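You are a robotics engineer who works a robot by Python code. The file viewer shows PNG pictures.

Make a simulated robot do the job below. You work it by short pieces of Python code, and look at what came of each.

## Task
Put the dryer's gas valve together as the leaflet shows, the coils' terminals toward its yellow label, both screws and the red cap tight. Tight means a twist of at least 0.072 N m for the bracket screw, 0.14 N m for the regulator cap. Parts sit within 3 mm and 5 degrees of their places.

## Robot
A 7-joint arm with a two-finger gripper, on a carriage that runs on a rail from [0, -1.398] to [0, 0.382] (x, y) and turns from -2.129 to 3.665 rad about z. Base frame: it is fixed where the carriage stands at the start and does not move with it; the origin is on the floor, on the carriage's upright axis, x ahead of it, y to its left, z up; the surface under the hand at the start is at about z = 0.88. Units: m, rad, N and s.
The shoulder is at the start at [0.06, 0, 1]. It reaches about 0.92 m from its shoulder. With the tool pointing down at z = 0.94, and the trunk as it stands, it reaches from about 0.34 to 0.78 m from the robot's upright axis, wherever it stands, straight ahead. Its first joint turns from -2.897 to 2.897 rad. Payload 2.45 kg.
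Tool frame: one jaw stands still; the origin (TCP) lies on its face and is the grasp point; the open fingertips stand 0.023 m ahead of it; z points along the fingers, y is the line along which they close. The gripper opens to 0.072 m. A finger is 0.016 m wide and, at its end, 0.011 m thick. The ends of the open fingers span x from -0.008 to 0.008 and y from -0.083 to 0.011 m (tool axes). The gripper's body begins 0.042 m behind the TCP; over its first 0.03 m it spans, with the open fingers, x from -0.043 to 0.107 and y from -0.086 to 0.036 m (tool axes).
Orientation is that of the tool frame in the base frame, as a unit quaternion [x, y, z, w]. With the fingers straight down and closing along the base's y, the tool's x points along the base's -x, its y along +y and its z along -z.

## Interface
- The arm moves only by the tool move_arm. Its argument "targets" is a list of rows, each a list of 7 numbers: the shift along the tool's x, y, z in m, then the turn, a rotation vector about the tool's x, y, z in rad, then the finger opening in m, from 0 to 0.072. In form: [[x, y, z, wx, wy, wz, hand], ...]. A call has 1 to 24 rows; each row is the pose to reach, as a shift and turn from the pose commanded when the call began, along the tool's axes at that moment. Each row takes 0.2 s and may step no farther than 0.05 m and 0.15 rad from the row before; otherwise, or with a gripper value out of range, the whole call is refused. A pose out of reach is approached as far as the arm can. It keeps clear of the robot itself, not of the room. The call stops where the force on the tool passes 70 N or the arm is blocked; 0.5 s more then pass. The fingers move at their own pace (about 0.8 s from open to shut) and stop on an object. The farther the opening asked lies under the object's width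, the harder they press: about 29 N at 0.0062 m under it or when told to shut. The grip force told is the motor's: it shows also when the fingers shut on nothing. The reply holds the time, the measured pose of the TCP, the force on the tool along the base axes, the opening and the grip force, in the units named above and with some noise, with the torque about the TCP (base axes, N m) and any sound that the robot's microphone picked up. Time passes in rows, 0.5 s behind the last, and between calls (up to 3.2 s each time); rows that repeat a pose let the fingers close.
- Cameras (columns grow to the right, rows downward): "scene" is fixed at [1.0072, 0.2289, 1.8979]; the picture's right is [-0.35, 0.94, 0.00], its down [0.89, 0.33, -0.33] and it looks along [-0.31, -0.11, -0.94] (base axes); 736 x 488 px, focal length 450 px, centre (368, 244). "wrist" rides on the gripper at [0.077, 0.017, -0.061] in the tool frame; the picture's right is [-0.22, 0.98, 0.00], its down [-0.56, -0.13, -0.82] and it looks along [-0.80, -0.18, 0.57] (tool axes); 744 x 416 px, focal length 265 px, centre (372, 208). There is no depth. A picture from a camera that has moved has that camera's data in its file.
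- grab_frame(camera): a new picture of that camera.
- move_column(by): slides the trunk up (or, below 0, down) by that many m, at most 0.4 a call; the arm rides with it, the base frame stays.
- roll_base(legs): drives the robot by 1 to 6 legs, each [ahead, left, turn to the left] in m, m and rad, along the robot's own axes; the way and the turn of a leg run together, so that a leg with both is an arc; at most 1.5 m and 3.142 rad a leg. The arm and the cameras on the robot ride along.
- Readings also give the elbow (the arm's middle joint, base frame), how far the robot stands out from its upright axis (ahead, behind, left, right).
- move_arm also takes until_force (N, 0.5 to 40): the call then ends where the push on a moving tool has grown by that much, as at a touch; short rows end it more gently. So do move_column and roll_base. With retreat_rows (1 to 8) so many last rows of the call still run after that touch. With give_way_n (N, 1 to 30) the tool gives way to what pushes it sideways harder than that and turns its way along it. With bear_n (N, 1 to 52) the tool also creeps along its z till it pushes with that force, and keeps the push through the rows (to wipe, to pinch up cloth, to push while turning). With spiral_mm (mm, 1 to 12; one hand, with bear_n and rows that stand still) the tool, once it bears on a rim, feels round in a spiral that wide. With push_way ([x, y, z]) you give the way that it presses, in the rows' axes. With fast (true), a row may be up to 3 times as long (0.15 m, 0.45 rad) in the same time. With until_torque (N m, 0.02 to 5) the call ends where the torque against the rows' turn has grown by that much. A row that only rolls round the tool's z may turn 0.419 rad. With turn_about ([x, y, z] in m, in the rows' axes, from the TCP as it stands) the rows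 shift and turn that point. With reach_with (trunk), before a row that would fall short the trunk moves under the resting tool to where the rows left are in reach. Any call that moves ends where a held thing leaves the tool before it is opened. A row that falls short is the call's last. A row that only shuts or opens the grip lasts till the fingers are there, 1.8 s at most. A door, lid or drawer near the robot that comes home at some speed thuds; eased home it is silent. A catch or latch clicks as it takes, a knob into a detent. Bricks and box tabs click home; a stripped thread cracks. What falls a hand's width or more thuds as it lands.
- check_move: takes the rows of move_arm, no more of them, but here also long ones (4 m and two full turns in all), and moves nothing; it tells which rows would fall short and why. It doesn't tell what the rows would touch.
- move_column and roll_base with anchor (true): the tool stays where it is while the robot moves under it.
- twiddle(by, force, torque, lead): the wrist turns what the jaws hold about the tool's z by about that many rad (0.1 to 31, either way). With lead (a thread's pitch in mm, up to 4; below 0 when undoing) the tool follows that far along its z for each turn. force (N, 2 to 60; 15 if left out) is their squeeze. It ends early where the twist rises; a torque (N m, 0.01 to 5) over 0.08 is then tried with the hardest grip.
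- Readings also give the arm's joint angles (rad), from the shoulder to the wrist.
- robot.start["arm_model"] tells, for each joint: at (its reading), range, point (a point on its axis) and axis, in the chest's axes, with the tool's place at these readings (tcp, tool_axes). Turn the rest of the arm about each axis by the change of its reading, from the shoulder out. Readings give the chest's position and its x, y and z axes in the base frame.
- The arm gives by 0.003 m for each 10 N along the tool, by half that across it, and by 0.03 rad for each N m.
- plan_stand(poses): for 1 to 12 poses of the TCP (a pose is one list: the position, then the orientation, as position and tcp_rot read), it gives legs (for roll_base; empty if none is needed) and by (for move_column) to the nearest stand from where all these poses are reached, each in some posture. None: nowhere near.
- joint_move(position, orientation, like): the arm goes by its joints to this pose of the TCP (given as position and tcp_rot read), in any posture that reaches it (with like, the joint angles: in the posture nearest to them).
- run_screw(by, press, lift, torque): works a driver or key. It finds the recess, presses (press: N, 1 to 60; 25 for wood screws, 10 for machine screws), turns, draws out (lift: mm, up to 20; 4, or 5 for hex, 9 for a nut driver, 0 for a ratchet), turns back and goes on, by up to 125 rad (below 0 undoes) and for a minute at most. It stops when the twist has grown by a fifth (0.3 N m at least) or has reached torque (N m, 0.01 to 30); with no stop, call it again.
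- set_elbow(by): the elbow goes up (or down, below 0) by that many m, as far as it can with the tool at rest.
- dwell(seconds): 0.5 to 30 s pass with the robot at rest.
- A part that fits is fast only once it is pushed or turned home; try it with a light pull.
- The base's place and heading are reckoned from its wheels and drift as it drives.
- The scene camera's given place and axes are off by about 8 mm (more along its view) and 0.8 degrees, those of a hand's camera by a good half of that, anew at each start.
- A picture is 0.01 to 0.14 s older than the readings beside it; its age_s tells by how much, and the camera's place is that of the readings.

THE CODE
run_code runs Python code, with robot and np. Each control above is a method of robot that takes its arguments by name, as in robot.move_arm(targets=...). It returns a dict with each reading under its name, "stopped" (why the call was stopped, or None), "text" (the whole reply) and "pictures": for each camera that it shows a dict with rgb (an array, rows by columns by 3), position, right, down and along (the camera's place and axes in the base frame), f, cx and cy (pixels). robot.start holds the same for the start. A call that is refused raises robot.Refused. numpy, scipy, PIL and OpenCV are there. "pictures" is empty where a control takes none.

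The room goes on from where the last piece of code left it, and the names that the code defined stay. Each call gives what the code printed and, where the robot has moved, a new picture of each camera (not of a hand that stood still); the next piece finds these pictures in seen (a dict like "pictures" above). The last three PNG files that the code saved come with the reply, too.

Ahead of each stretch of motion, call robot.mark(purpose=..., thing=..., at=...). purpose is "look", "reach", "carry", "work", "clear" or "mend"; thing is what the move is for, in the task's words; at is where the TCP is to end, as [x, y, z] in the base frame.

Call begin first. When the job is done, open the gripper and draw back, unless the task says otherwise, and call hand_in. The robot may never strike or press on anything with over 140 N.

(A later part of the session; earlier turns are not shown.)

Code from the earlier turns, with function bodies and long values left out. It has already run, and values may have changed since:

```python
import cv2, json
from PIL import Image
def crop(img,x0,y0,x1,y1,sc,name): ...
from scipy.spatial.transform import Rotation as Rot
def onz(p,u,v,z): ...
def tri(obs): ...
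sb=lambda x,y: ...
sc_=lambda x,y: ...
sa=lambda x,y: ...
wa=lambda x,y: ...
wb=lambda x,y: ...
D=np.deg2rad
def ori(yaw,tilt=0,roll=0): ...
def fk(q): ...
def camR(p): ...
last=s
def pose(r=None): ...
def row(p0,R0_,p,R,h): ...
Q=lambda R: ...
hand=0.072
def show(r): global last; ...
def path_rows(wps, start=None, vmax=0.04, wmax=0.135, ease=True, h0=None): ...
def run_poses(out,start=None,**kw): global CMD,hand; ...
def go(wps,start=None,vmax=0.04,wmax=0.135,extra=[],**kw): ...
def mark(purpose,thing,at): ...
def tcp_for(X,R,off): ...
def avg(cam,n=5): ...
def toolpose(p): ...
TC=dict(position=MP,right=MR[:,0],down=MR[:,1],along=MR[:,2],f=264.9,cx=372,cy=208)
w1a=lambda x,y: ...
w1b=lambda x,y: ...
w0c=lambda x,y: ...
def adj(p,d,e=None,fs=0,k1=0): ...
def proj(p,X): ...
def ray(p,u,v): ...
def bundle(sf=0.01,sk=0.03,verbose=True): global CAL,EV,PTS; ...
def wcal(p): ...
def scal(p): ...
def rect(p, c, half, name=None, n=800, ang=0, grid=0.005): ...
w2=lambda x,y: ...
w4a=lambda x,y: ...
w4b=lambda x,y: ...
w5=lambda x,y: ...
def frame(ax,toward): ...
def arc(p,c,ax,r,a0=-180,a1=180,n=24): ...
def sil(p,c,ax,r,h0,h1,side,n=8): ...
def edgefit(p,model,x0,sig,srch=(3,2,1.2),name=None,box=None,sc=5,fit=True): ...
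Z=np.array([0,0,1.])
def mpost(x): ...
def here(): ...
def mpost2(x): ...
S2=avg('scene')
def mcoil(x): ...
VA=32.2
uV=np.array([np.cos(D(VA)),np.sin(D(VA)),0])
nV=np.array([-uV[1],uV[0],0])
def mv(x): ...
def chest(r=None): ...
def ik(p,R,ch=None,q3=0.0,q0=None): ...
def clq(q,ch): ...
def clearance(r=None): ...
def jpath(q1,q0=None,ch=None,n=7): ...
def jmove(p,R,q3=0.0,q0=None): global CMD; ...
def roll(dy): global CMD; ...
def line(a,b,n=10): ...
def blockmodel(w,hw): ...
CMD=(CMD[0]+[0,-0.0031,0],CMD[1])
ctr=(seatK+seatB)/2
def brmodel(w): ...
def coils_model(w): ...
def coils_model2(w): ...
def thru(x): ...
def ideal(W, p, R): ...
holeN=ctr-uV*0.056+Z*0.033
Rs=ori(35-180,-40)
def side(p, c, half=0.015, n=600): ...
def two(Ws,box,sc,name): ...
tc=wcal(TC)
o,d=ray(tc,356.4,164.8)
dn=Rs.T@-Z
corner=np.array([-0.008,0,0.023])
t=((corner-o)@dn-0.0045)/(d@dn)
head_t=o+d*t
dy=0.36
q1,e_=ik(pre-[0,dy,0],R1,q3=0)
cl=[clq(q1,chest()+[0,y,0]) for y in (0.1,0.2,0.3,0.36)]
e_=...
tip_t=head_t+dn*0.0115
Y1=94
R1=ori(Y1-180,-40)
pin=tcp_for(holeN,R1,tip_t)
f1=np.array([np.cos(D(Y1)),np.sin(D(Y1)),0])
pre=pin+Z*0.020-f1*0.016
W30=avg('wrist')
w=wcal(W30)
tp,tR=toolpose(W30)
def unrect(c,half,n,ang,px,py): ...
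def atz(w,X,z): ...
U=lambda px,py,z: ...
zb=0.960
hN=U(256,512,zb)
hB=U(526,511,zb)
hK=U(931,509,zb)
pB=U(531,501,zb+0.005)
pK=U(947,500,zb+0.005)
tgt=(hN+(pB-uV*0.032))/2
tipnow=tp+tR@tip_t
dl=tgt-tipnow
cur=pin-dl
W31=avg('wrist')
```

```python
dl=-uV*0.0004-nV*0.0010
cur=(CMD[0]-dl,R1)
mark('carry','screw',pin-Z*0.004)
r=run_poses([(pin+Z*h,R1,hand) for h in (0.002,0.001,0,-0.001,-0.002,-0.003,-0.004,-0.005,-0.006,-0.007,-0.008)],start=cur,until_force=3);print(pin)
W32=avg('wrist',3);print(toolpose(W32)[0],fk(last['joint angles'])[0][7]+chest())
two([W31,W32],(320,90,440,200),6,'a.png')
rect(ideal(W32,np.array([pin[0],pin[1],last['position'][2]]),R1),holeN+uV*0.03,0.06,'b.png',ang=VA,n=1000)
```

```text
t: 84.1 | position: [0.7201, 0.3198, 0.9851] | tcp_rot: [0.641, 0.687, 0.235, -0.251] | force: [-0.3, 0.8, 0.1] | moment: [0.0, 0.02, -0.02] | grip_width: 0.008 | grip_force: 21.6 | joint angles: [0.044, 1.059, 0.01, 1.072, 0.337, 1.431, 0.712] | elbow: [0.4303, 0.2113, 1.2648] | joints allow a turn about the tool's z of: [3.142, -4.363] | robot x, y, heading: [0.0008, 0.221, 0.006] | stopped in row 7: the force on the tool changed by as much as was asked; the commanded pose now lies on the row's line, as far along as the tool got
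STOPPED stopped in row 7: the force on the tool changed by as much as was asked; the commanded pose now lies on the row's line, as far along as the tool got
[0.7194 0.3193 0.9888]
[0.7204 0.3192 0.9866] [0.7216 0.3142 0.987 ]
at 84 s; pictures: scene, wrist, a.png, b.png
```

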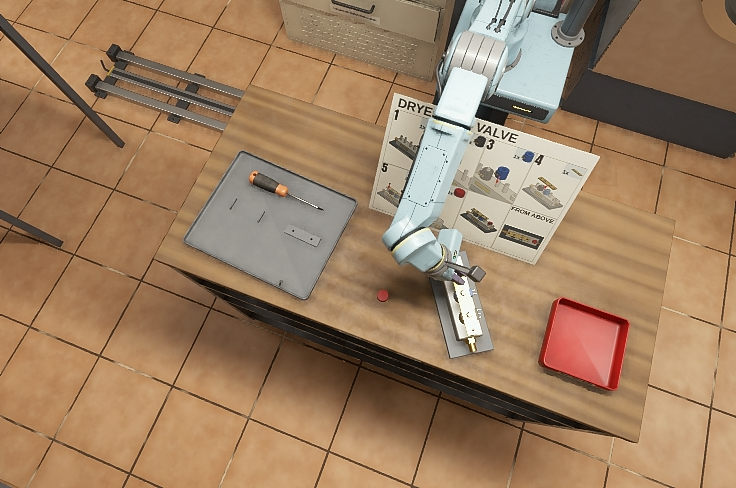

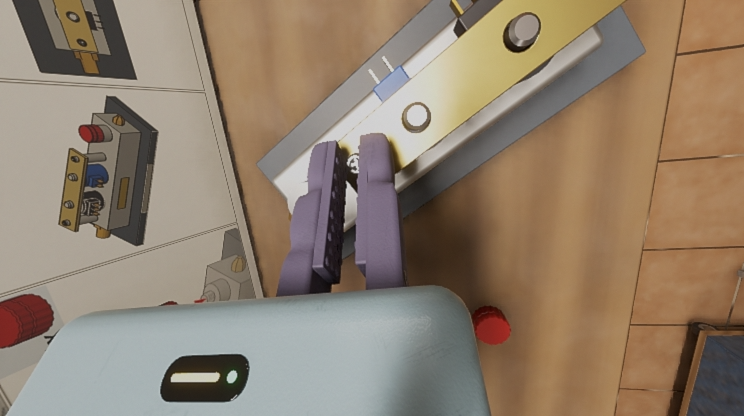

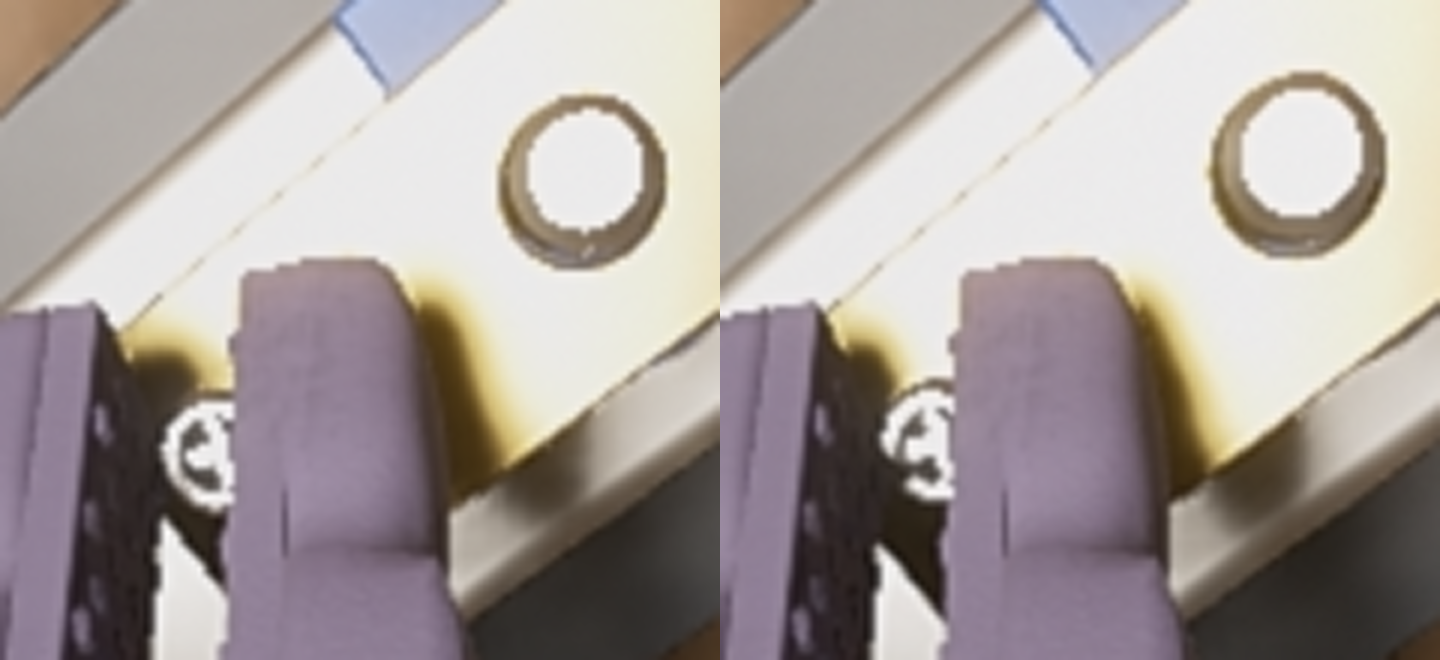

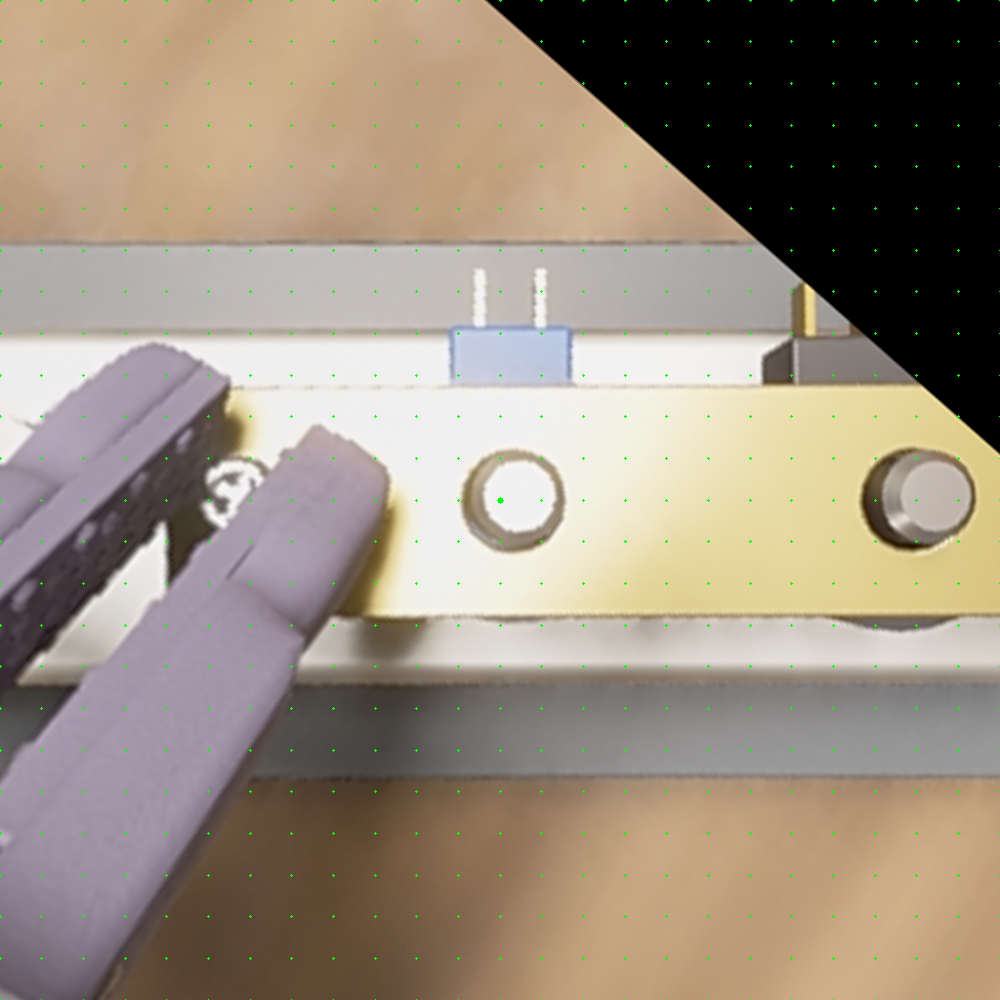

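```python
def two(Ws,box,sc,name,g=1.0):
    im=np.clip(np.hstack([cv2.resize(W['rgb'][box[1]:box[3],box[0]:box[2]],None,fx=sc,fy=sc,interpolation=cv2.INTER_CUBIC) for W in Ws]),0,255)
    Image.fromarray((255*(im/255)**g).astype(np.uint8)).save(name)
W32=avg('wrist',10)
two([W30,W31,W32],(336,142,366,195),16,'a.png',0.55)
S4=avg('scene',8);crop(S4['rgb'],430,255,490,310,18,'b.png')
```

```text
at 84 s; pictures: a.png, b.png
```

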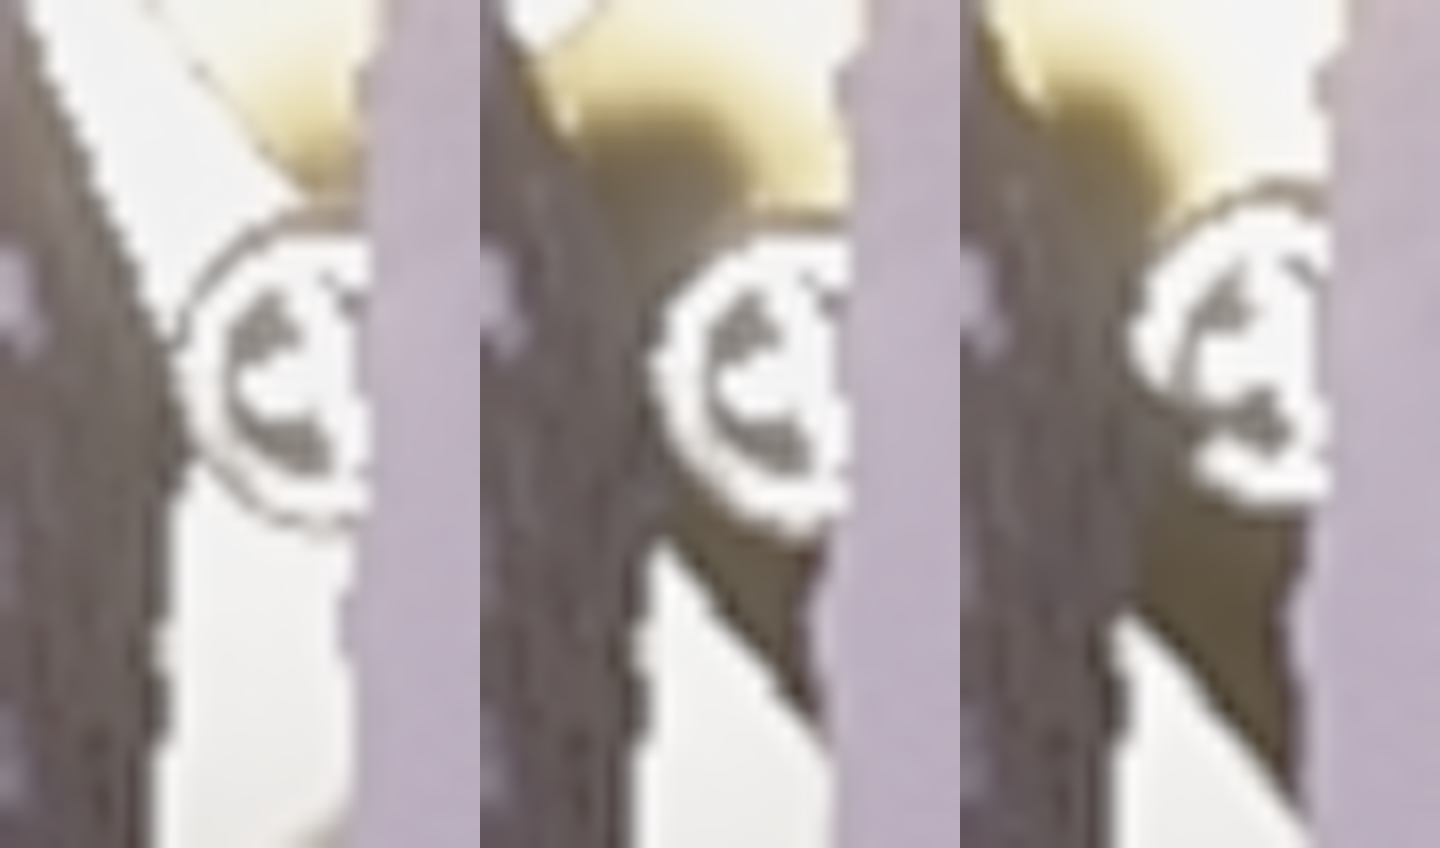

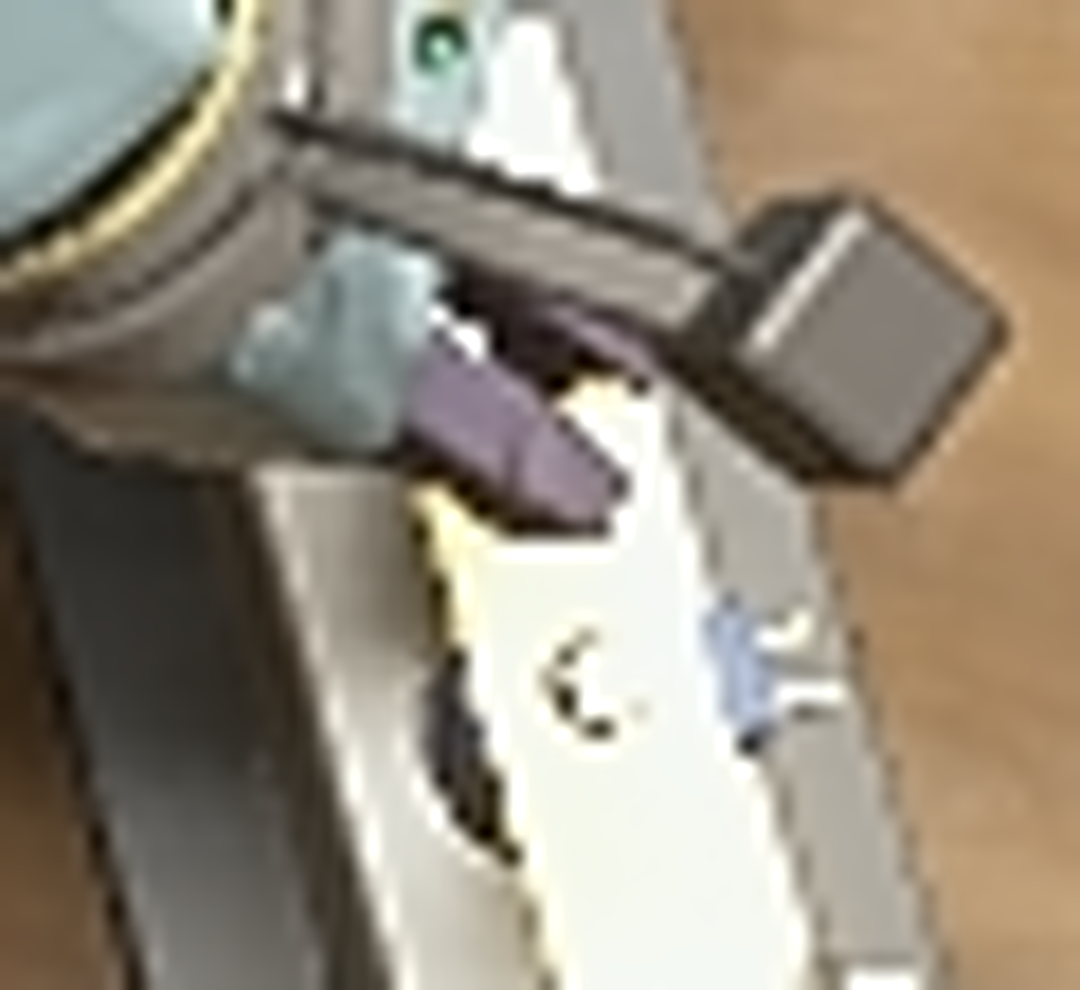

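```python
pc=pin-Z*0.0034
tip2=tip_t+R1.T@(f1*0.0005)
Xt=holeN-Z*0.0044
out=[]
for yw in np.linspace(Y1,38,10):
    R_=ori(yw-180,-40);out.append((tcp_for(Xt,R_,tip2),R_,hand))
mark('work','screw',out[-1][0])
r=run_poses(out,start=(pc,R1),until_force=12);print(CMD[0],clearance())
W33=avg('wrist',5);print(toolpose(W33)[0])
two([W32,W33],(336,142,366,195),16,'a.png',0.55)
rect(ideal(W33,*CMD),holeN+uV*0.03,0.06,'b.png',ang=VA,n=1000)
```

```text
t: 86.5 | position: [0.7101, 0.3185, 0.9855] | tcp_rot: [0.887, 0.306, 0.325, -0.116] | force: [0.8, 2.7, 2.2] | moment: [0.04, -0.08, 0.02] | grip_width: 0.008 | grip_force: 22.2 | joint angles: [-0.079, 0.819, -0.072, 1.634, 1.276, 0.515, 1.15] | elbow: [0.3831, 0.2455, 1.3492] | joints allow a turn about the tool's z of: [1.92, -6.283] | robot x, y, heading: [0.0008, 0.221, 0.006]
[0.7096 0.3192 0.9844] 0.058
[0.7105 0.319  0.9858]
at 86 s; pictures: scene, wrist, a.png, b.png
```

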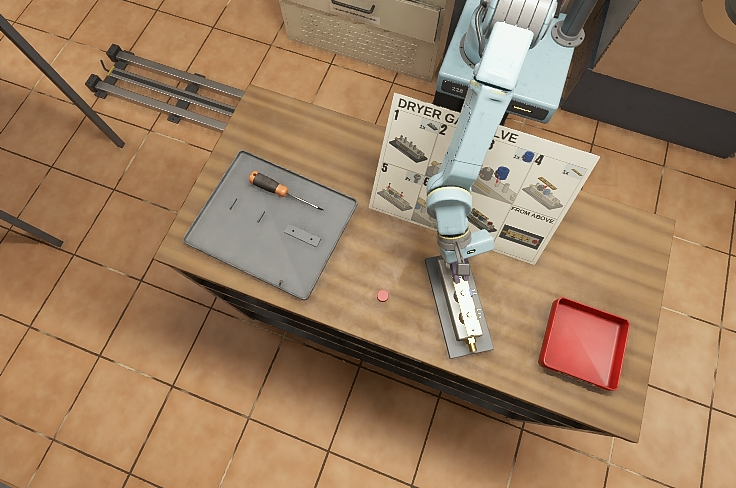

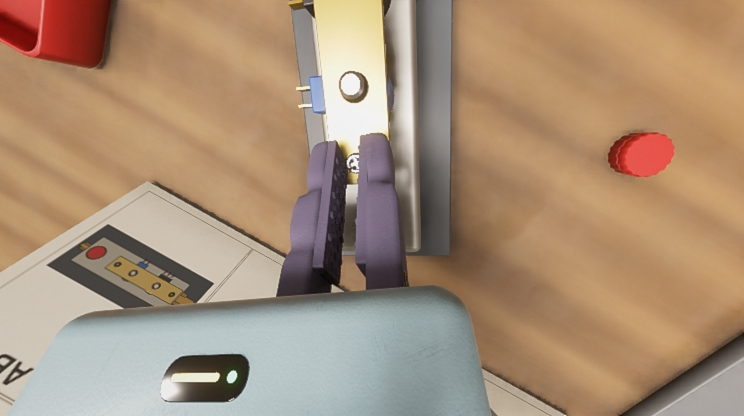

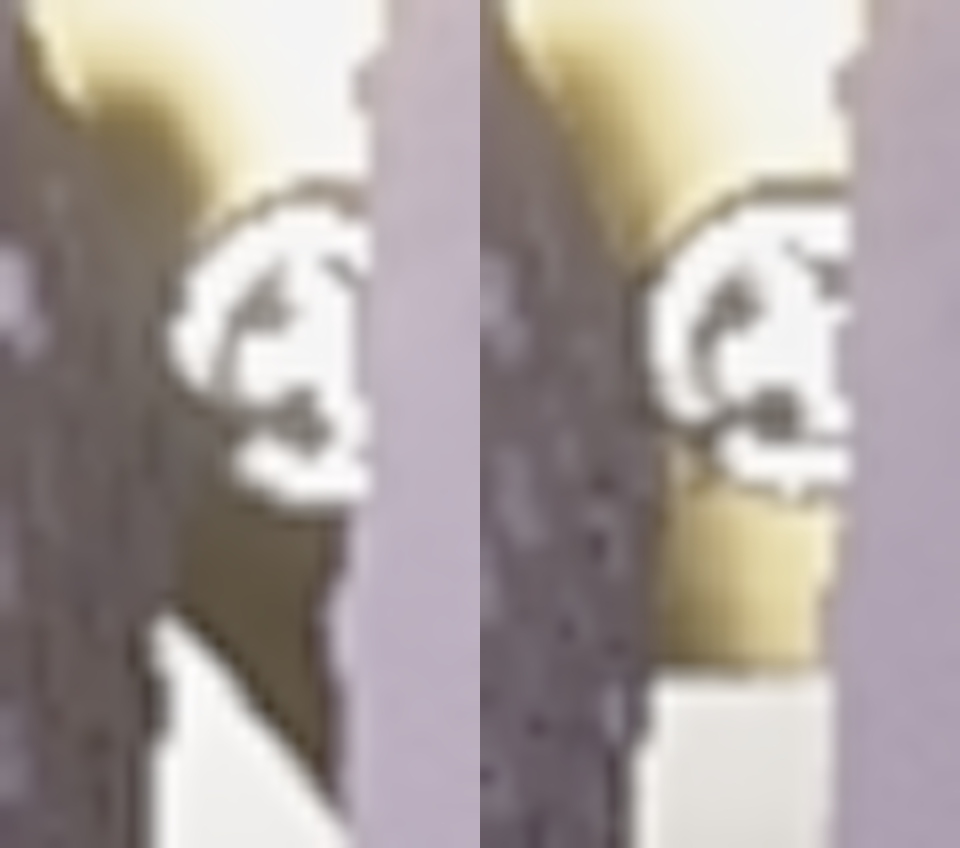

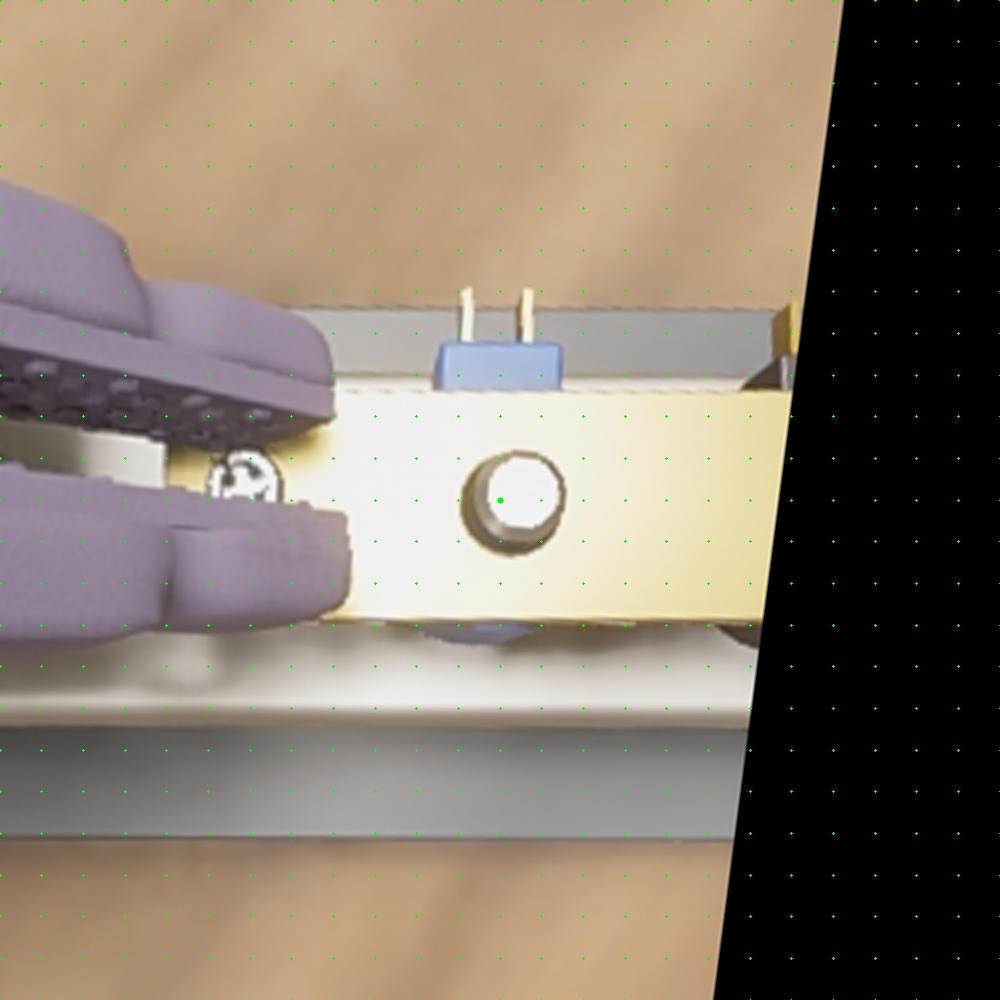

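```python
pA,RA=CMD;pA=pA+Z*0.0008
AXN=np.array([0.7153,0.3280,0.0])
hd=np.array([*AXN[:2],0.9665]);h0=RA.T@(hd-pA);print(h0);h0[1]=-0.0085
RB=ori(-58,0);h1=np.array([0,-0.0085,0.0215])
out=[(pA,RA,hand),(pA,RA,0.017),(tcp_for(hd,RA,h0),RA,0.017)]
n_=14
for f in np.linspace(0,1,n_+1)[1:]:
    R_=ori(-142+84*f,-40*(1-f));out.append((tcp_for(hd+Z*0.003*np.sin(np.pi*f),R_,h0+(h1-h0)*f),R_,0.017))
mark('reach','screw',out[-1][0])
r=run_poses(out,start=(CMD[0]+[0.0005,-0.0004,0.0003],CMD[1]));print(CMD[0],clearance())
W34=avg('wrist',5);print(toolpose(W34)[0])
crop(W34['rgb'],270,90,420,200,9,'a.png')
rect(ideal(W34,*CMD),holeN+uV*0.02,0.04,'b.png',ang=VA,n=800)
```

```text
[-0.0044 -0.0034  0.0207]
t: 90.4 | position: [0.721, 0.3321, 0.9889] | tcp_rot: [0.483, 0.876, 0.001, 0.0] | force: [-0.3, -0.1, -0.2] | moment: [0.01, -0.01, -0.02] | grip_width: 0.0167 | grip_force: 0.0 | joint angles: [-0.269, 1.021, -0.257, 1.033, -0.124, 1.311, 0.672] | elbow: [0.4131, 0.3151, 1.2799] | joints allow a turn about the tool's z of: [3.491, -4.014] | robot x, y, heading: [0.0008, 0.221, 0.006]
[0.7225 0.3325 0.988 ] 0.069
[0.7222 0.3322 0.9896]
at 90 s; pictures: scene, wrist, a.png, b.png
```

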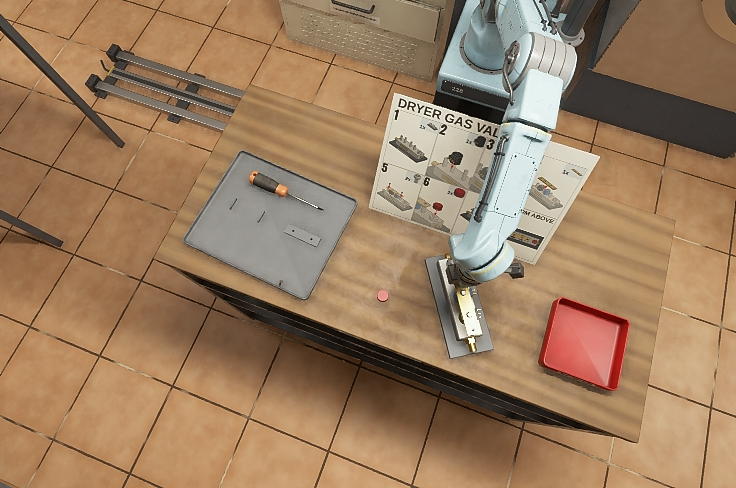

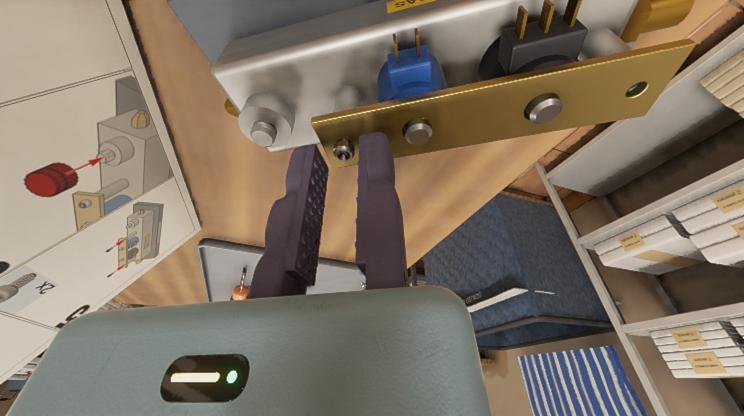

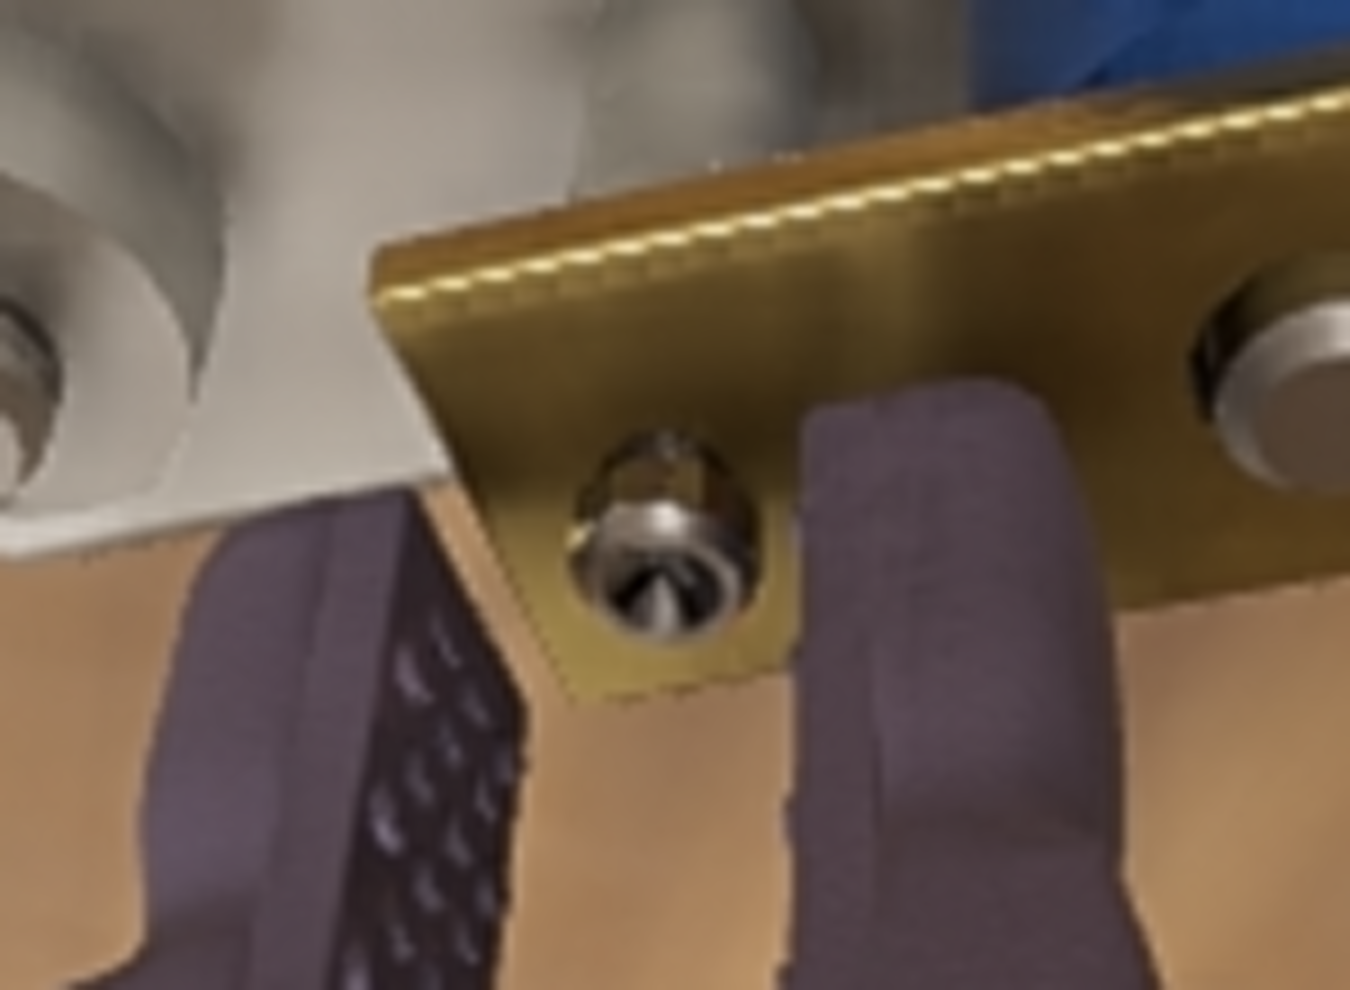

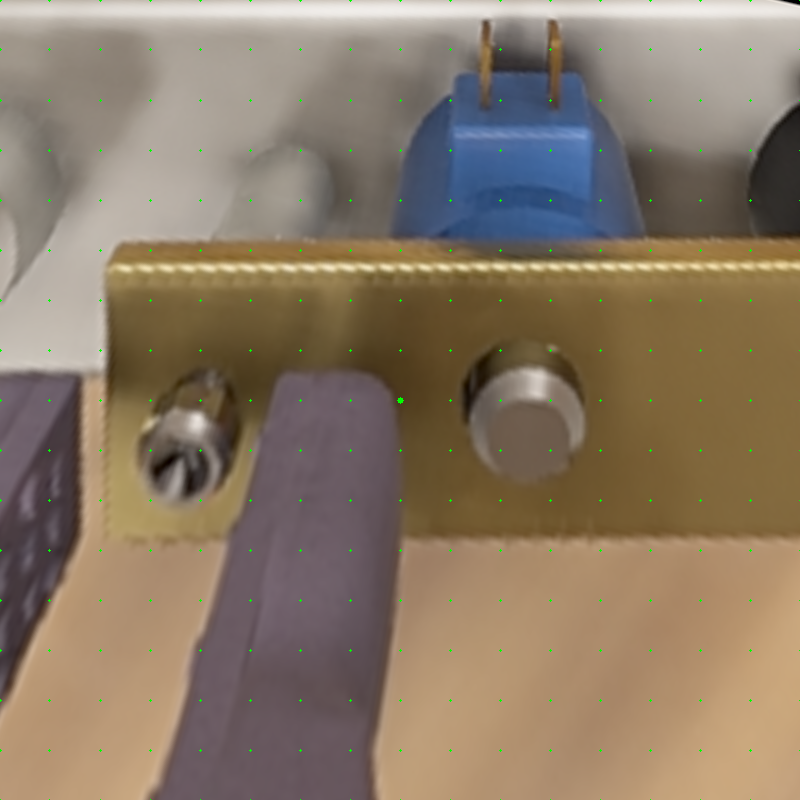

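```python
from matplotlib.path import Path as MPath
```

```text
Traceback (most recent call last):
  File "code49", line 2, in <module>
    from matplotlib.path import Path as MPath
ModuleNotFoundError: No module named 'matplotlib'
at 90 s; pictures: none, as the robot has not moved
```

```python
def fingermask(op):
    tc=wcal(TC);m=np.zeros((416,744),np.uint8)
    for y0,y1 in ((0,0.014),(-op-0.014,-op)):
        P_=np.array([[x,y,z] for x in(-.009,.009) for y in (y0,y1) for z in (0.0235,-0.04)])
        cv2.fillConvexPoly(m,cv2.convexHull(proj(tc,P_).astype(np.int32)),1)
    m[285:]=1
    return cv2.dilate(m,np.ones((7,7),np.uint8))
BC=ctr+Z*0.033
def locate(W,p,R,op,name=None,srch=(4,2,1.2)):
    # tool position in the valve's frame (valve at its nominal place), from bracket and posts
    w=ideal(W,p,R);M=fingermask(op);o=w['position']-BC;sn=np.sign(o@nV) if abs(o@nV)>0.014 else 0;su=np.sign(o@uV) if abs(o@uV)>0.066 else 0
    def raw(x):
        Rm=Rot.from_rotvec(x[3:6]).as_matrix();piv=np.array(p)+R@[0,0,0.023];b=BC+nV*x[6]+uV*x[7];L=[]
        for s_ in (1,-1):
            dz=Z*0.003*(s_==sn);L.append(line(b+s_*nV*0.014-uV*0.064-dz,b+s_*nV*0.014+uV*0.064-dz,44))
            dz=Z*0.003*(s_==su);L.append(line(b+s_*uV*0.066-nV*0.012-dz,b+s_*uV*0.066+nV*0.012-dz,12))
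            c=BC+s_*uV*0.024;L.append(arc(w,c+Z*0.005,Z,0.004,-80,80,10));L.append(arc(w,c+Z*0.0035,Z,0.0055,80,280,14))
        return [(l-piv)@Rm.T+piv+x[:3] for l in L]
    x0=np.array([0,0,0,0,0,0,-0.0004,0.]);keep=[]
    for l in raw(x0):
        u=proj(w,l).astype(int);ok=(u[:,0]>4)&(u[:,0]<740)&(u[:,1]>4)&(u[:,1]<410)&((l-w['position'])@w['along']>0.01);ok[ok]&=M[u[ok,1],u[ok,0]]==0;keep.append(ok)
    x=edgefit(w,lambda x:[l[k] for l,k in zip(raw(x),keep) if k.sum()>2],x0,[.001,.001,.001,.002,.002,.003,.0003,.0003],srch=srch,name=name)
    return np.array(p)-x[:3]
pt=locate(W34,*CMD,0.017,'a.png');print(pt,CMD[0])
w=ideal(W34,pt,CMD[1])
def headmodel(w):
    return lambda x:[arc(w,x[:3],Z,x[3],100,260,10),arc(w,x[:3],Z,x[4],n=14),sil(w,x[:3],Z,0.0045,-0.003,-0.0015,1,3),sil(w,x[:3],Z,0.0045,-0.003,-0.0015,-1,3)]
x=edgefit(w,headmodel(w),[*(holeN+Z*0.0078),0.0036,0.0026],[.0003,.0003,.002,.0004,.0004],srch=(2,1),name='b.png');print(x[:3]-holeN)
crop(W34['rgb'],220,75,310,160,10,'c.png')
```

```text
fit [ 0.0007  0.0002 -0.0006 -0.003   0.0006 -0.0004 -0.0001 -0.0004] rms px 0.26 used 0.97
[0.7218 0.3323 0.9886] [0.7225 0.3325 0.988 ]
fit [0.7149 0.3282 0.9669 0.0027 0.0027] rms px 0.27 used 0.9
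[-0.     -0.0001  0.0079]
at 90 s; pictures: a.png, b.png, c.png
```

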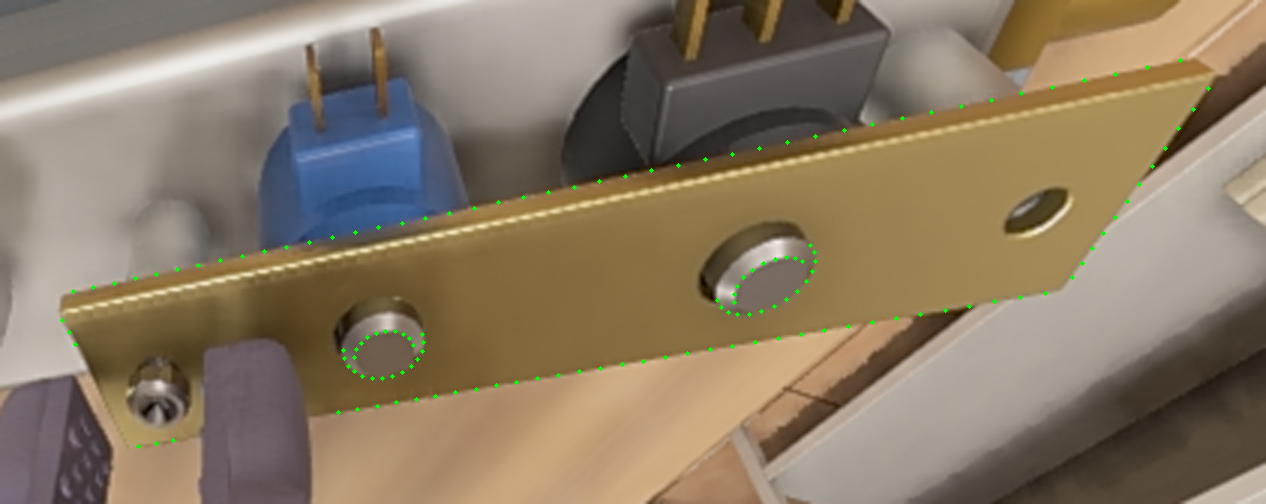

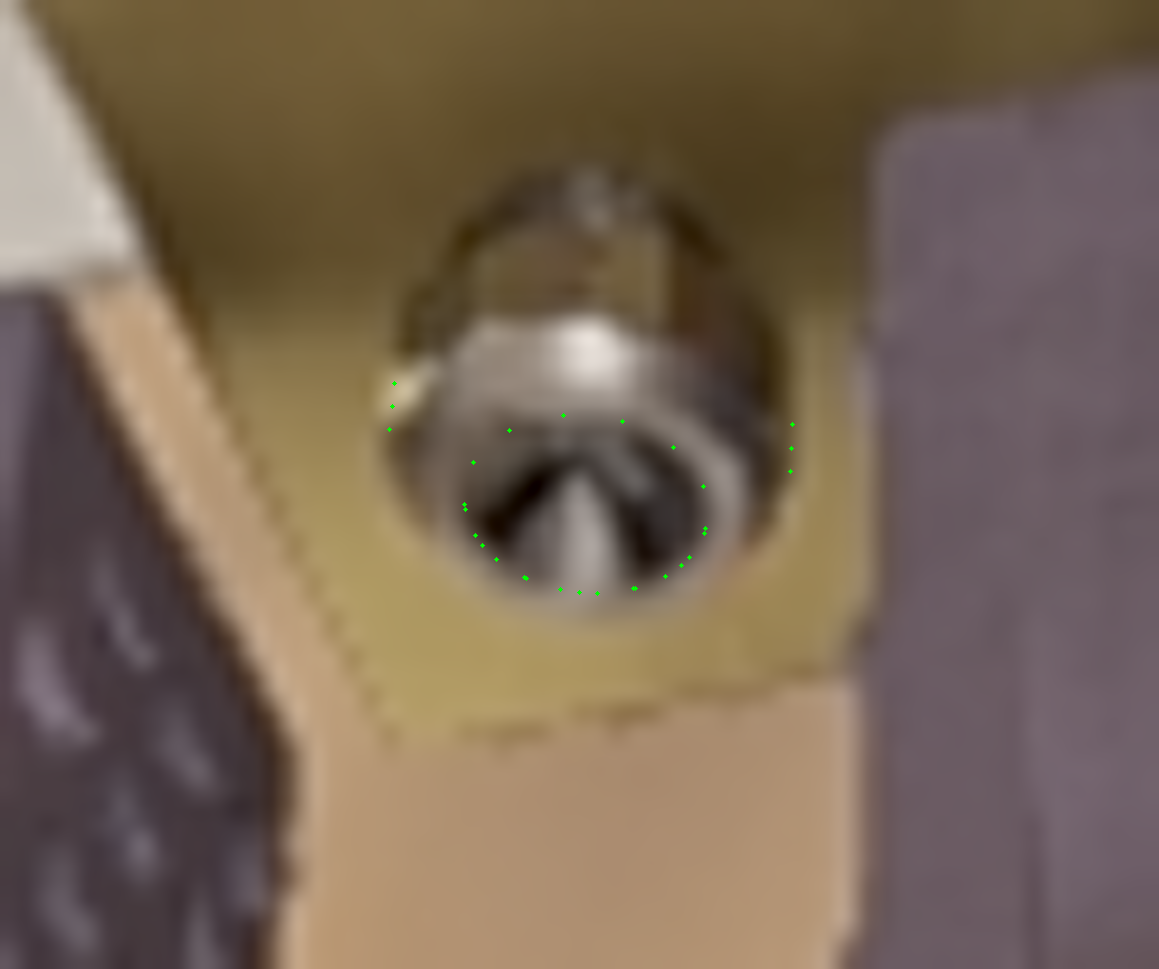

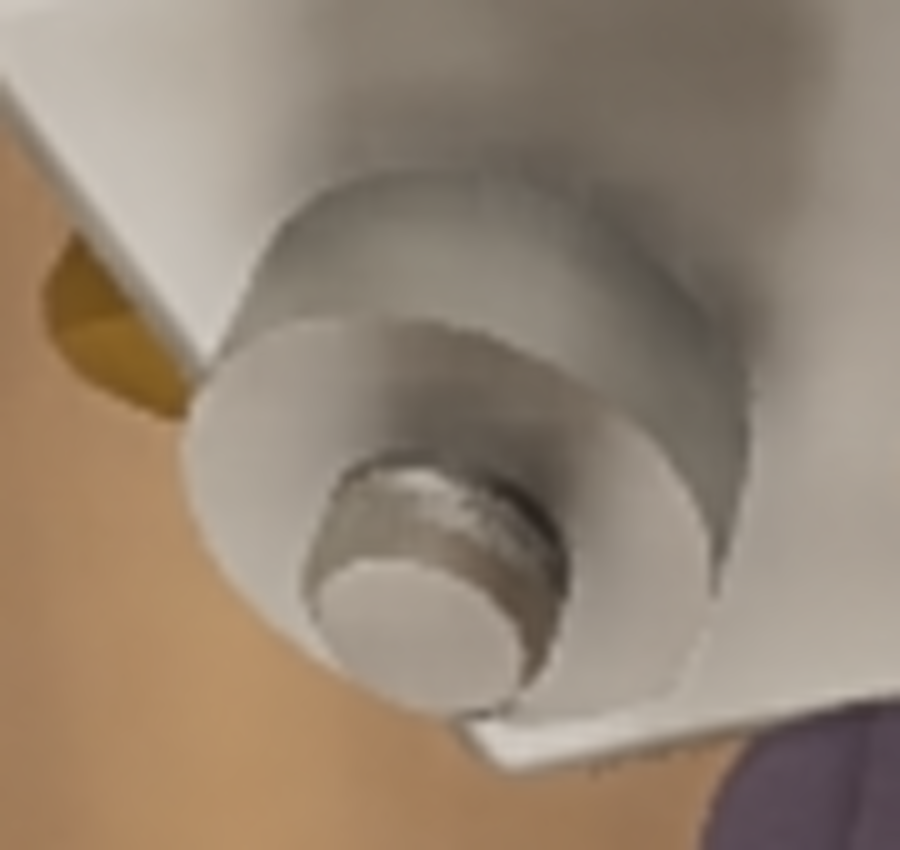

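```python
RB=CMD[1];pg=tcp_for(holeN+Z*0.0035,RB,[0,-0.0042,0.023])
mark('reach','screw',pg)
r=run_poses([(pg+RB[:,1]*0.002,RB,0.017),(pg,RB,0.017),(pg,RB,0.004)],start=(pt,RB))
mark('work','screw',pg)
r=robot.twiddle(by=9.4,force=15,torque=0.05,lead=0.8);show(r);hand=r['grip_width']
W35=avg('wrist',5);p_,R_=pose();print(toolpose(W35)[0])
pt=locate(W35,p_,R_,hand,'a.png');print(pt,R_.T@(holeN-pt))
w=ideal(W35,pt,R_)
edgefit(w,headmodel(w),[*(holeN+Z*0.0067),0.0036,0.0027],None,name='b.png',fit=False)
```

```text
t: 91.8 | position: [0.7196, 0.3288, 0.9844] | tcp_rot: [0.485, 0.875, 0.001, 0.001] | force: [-0.7, 0.9, 0.3] | moment: [-0.02, 0.0, -0.02] | grip_width: 0.0081 | grip_force: 21.6 | joint angles: [-0.267, 1.014, -0.255, 1.059, -0.113, 1.288, 0.677] | elbow: [0.416, 0.3148, 1.2834] | joints allow a turn about the tool's z of: [3.491, -4.014] | robot x, y, heading: [0.0008, 0.221, 0.006]
t: 98.2 | position: [0.7112, 0.3258, 0.9898] | tcp_rot: [0.902, -0.433, 0.003, -0.003] | force: [-6.2, -2.1, 2.2] | moment: [-0.04, 0.12, 0.0] | grip_width: 0.0075 | grip_force: 20.1 | joint angles: [-0.632, 1.354, -1.388, 1.107, 0.731, 1.819, 3.025] | elbow: [0.4008, 0.4278, 1.1788] | the forearm leant on something, up to 76 N | robot x, y, heading: [0.0008, 0.2211, 0.006] | hardest press of base, trunk or arm so far: 73 N | stops so far: 1 | stopped: the arm was blocked (forearm on something outside); the commanded pose is now the measured one | fingers rolled: 2.845 | strokes: 2
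[0.712  0.3273 0.9912]
fit [ 0.0002 -0.0011  0.0008  0.0006  0.0021  0.0041 -0.0007 -0.0004] rms px 0.29 used 0.99
[0.711  0.3269 0.989 ] [ 0.0013 -0.0036  0.03  ]
at 98 s; hardest press of base, trunk or arm so far: 73 N; pictures: scene, wrist, a.png, b.png
```

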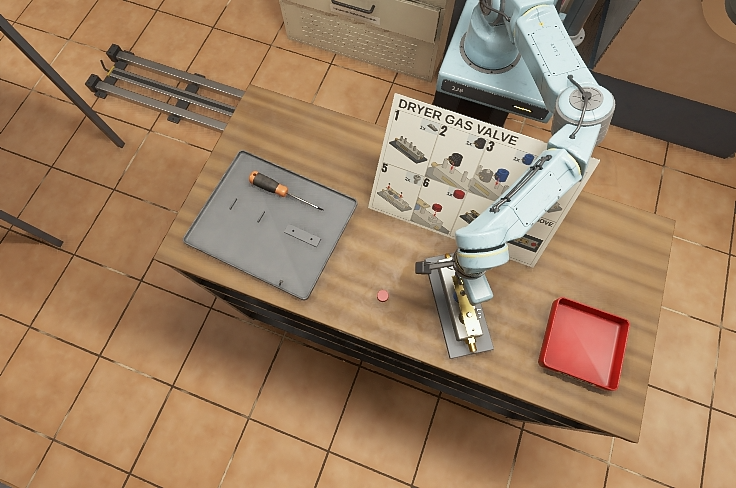

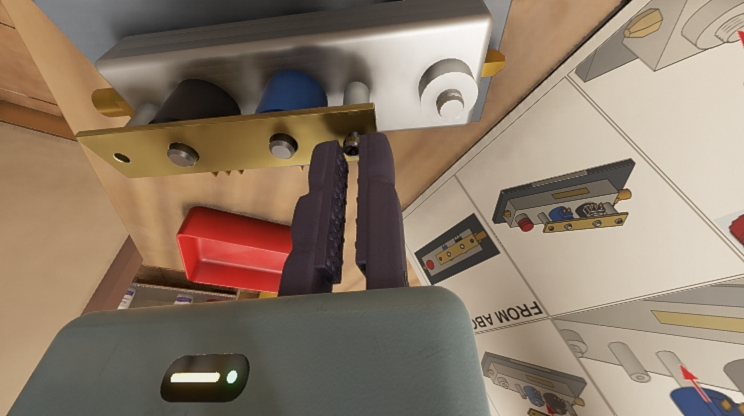

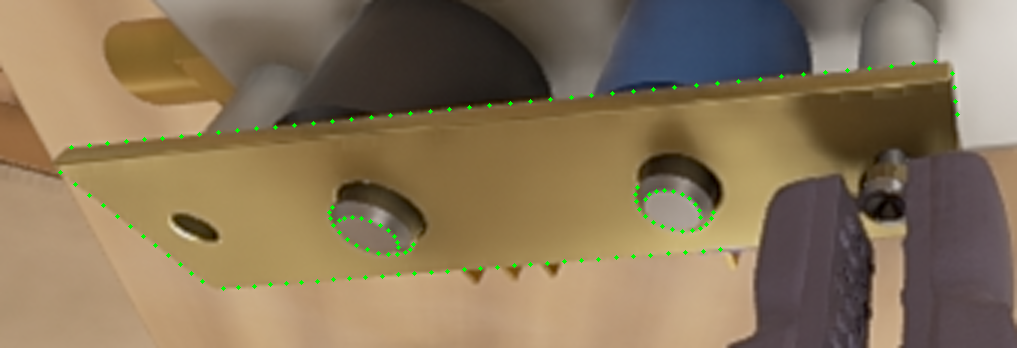

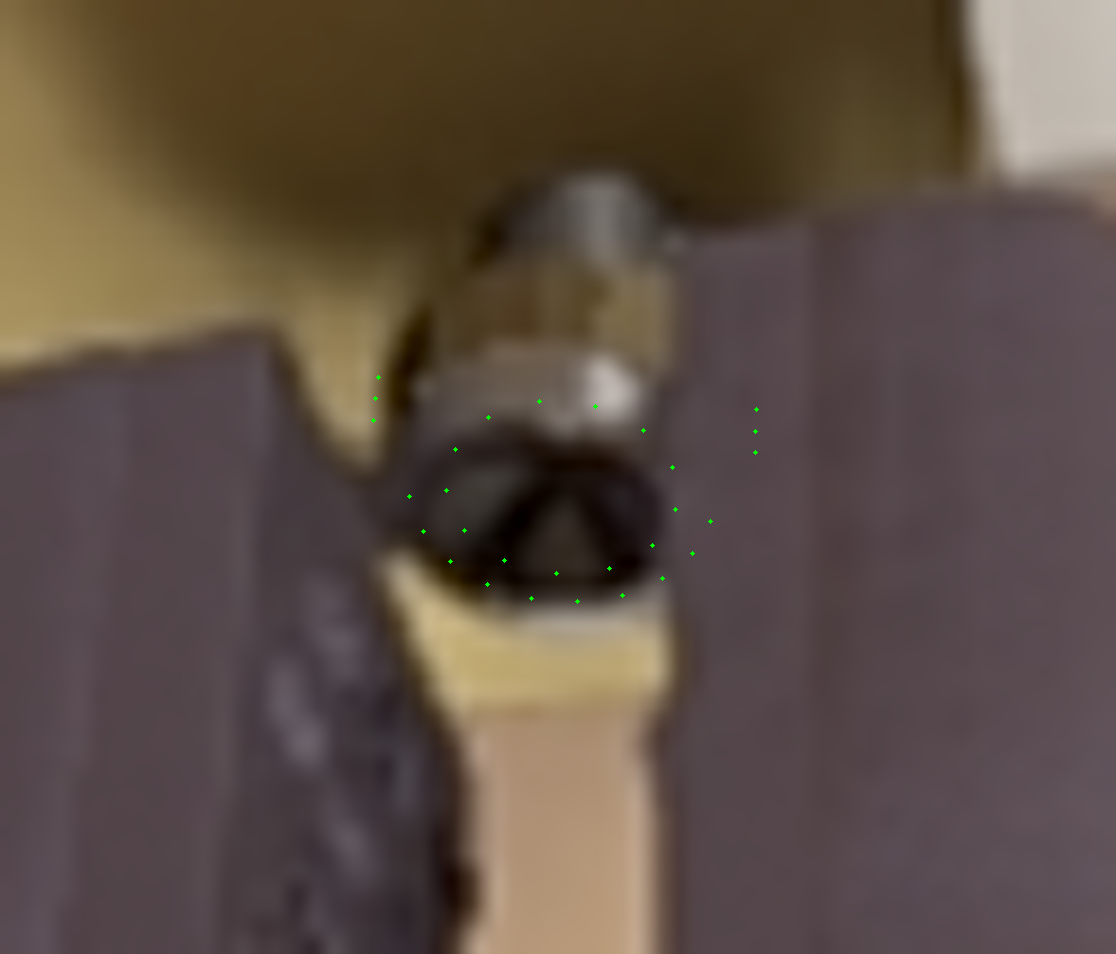

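```python
def yawof(R): return np.rad2deg(np.arctan2(R[1,1],R[0,1]))-90
p_,R_=pose();y0=yawof(R_);y0=y0-360 if y0>0 else y0;print(y0)
pc=np.array([0.7112,0.3266,0.9895]);hand=0.017
out=[(pc,R_,0.017)]
for i,yw in enumerate(y0+np.array([6,14,22,30,38,46,54,62])):
    Rr_=ori(yw,0);out.append((tcp_for(holeN+Z*(0.012 if i==0 else 0.016),Rr_,[0,-0.007,0.023]),Rr_,0.017))
mark('mend','screw',out[-1][0])
r=run_poses(out,start=(pc,R_));print(clearance())
S5=avg('scene',4);W36=avg('wrist',4)
two([S2,S5],(360,80,620,370),3,'a.png')
pt=locate(W36,*CMD,hand);print(pt,CMD[0]);w=ideal(W36,pt,CMD[1])
x=edgefit(w,headmodel(w),[*(holeN+Z*0.0075),0.0036,0.0027],None,name='b.png',fit=False)
```

```text
-231.28549734224143
t: 101.5 | position: [0.7169, 0.3221, 0.9965] | tcp_rot: [0.995, 0.096, -0.001, 0.0] | force: [-0.5, -0.3, -0.4] | moment: [0.01, 0.02, 0.0] | grip_width: 0.0163 | grip_force: 0.0 | joint angles: [-0.571, 1.227, -1.134, 1.068, 0.553, 1.656, 2.086] | elbow: [0.4068, 0.4059, 1.2216] | joints allow a turn about the tool's z of: [1.571, -5.934] | the forearm leant on something, up to 38 N | robot x, y, heading: [0.0008, 0.221, 0.006] | hardest press of base, trunk or arm so far: 73 N | stops so far: 1
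0.012
fit [-0.0005 -0.0005  0.0013  0.0002 -0.0004 -0.0028 -0.0008 -0.0002] rms px 0.27 used 0.96
[0.7167 0.3219 0.9967] [0.7162 0.3214 0.998 ]
at 101 s; hardest press of base, trunk or arm so far: 73 N; pictures: scene, wrist, a.png, b.png
```

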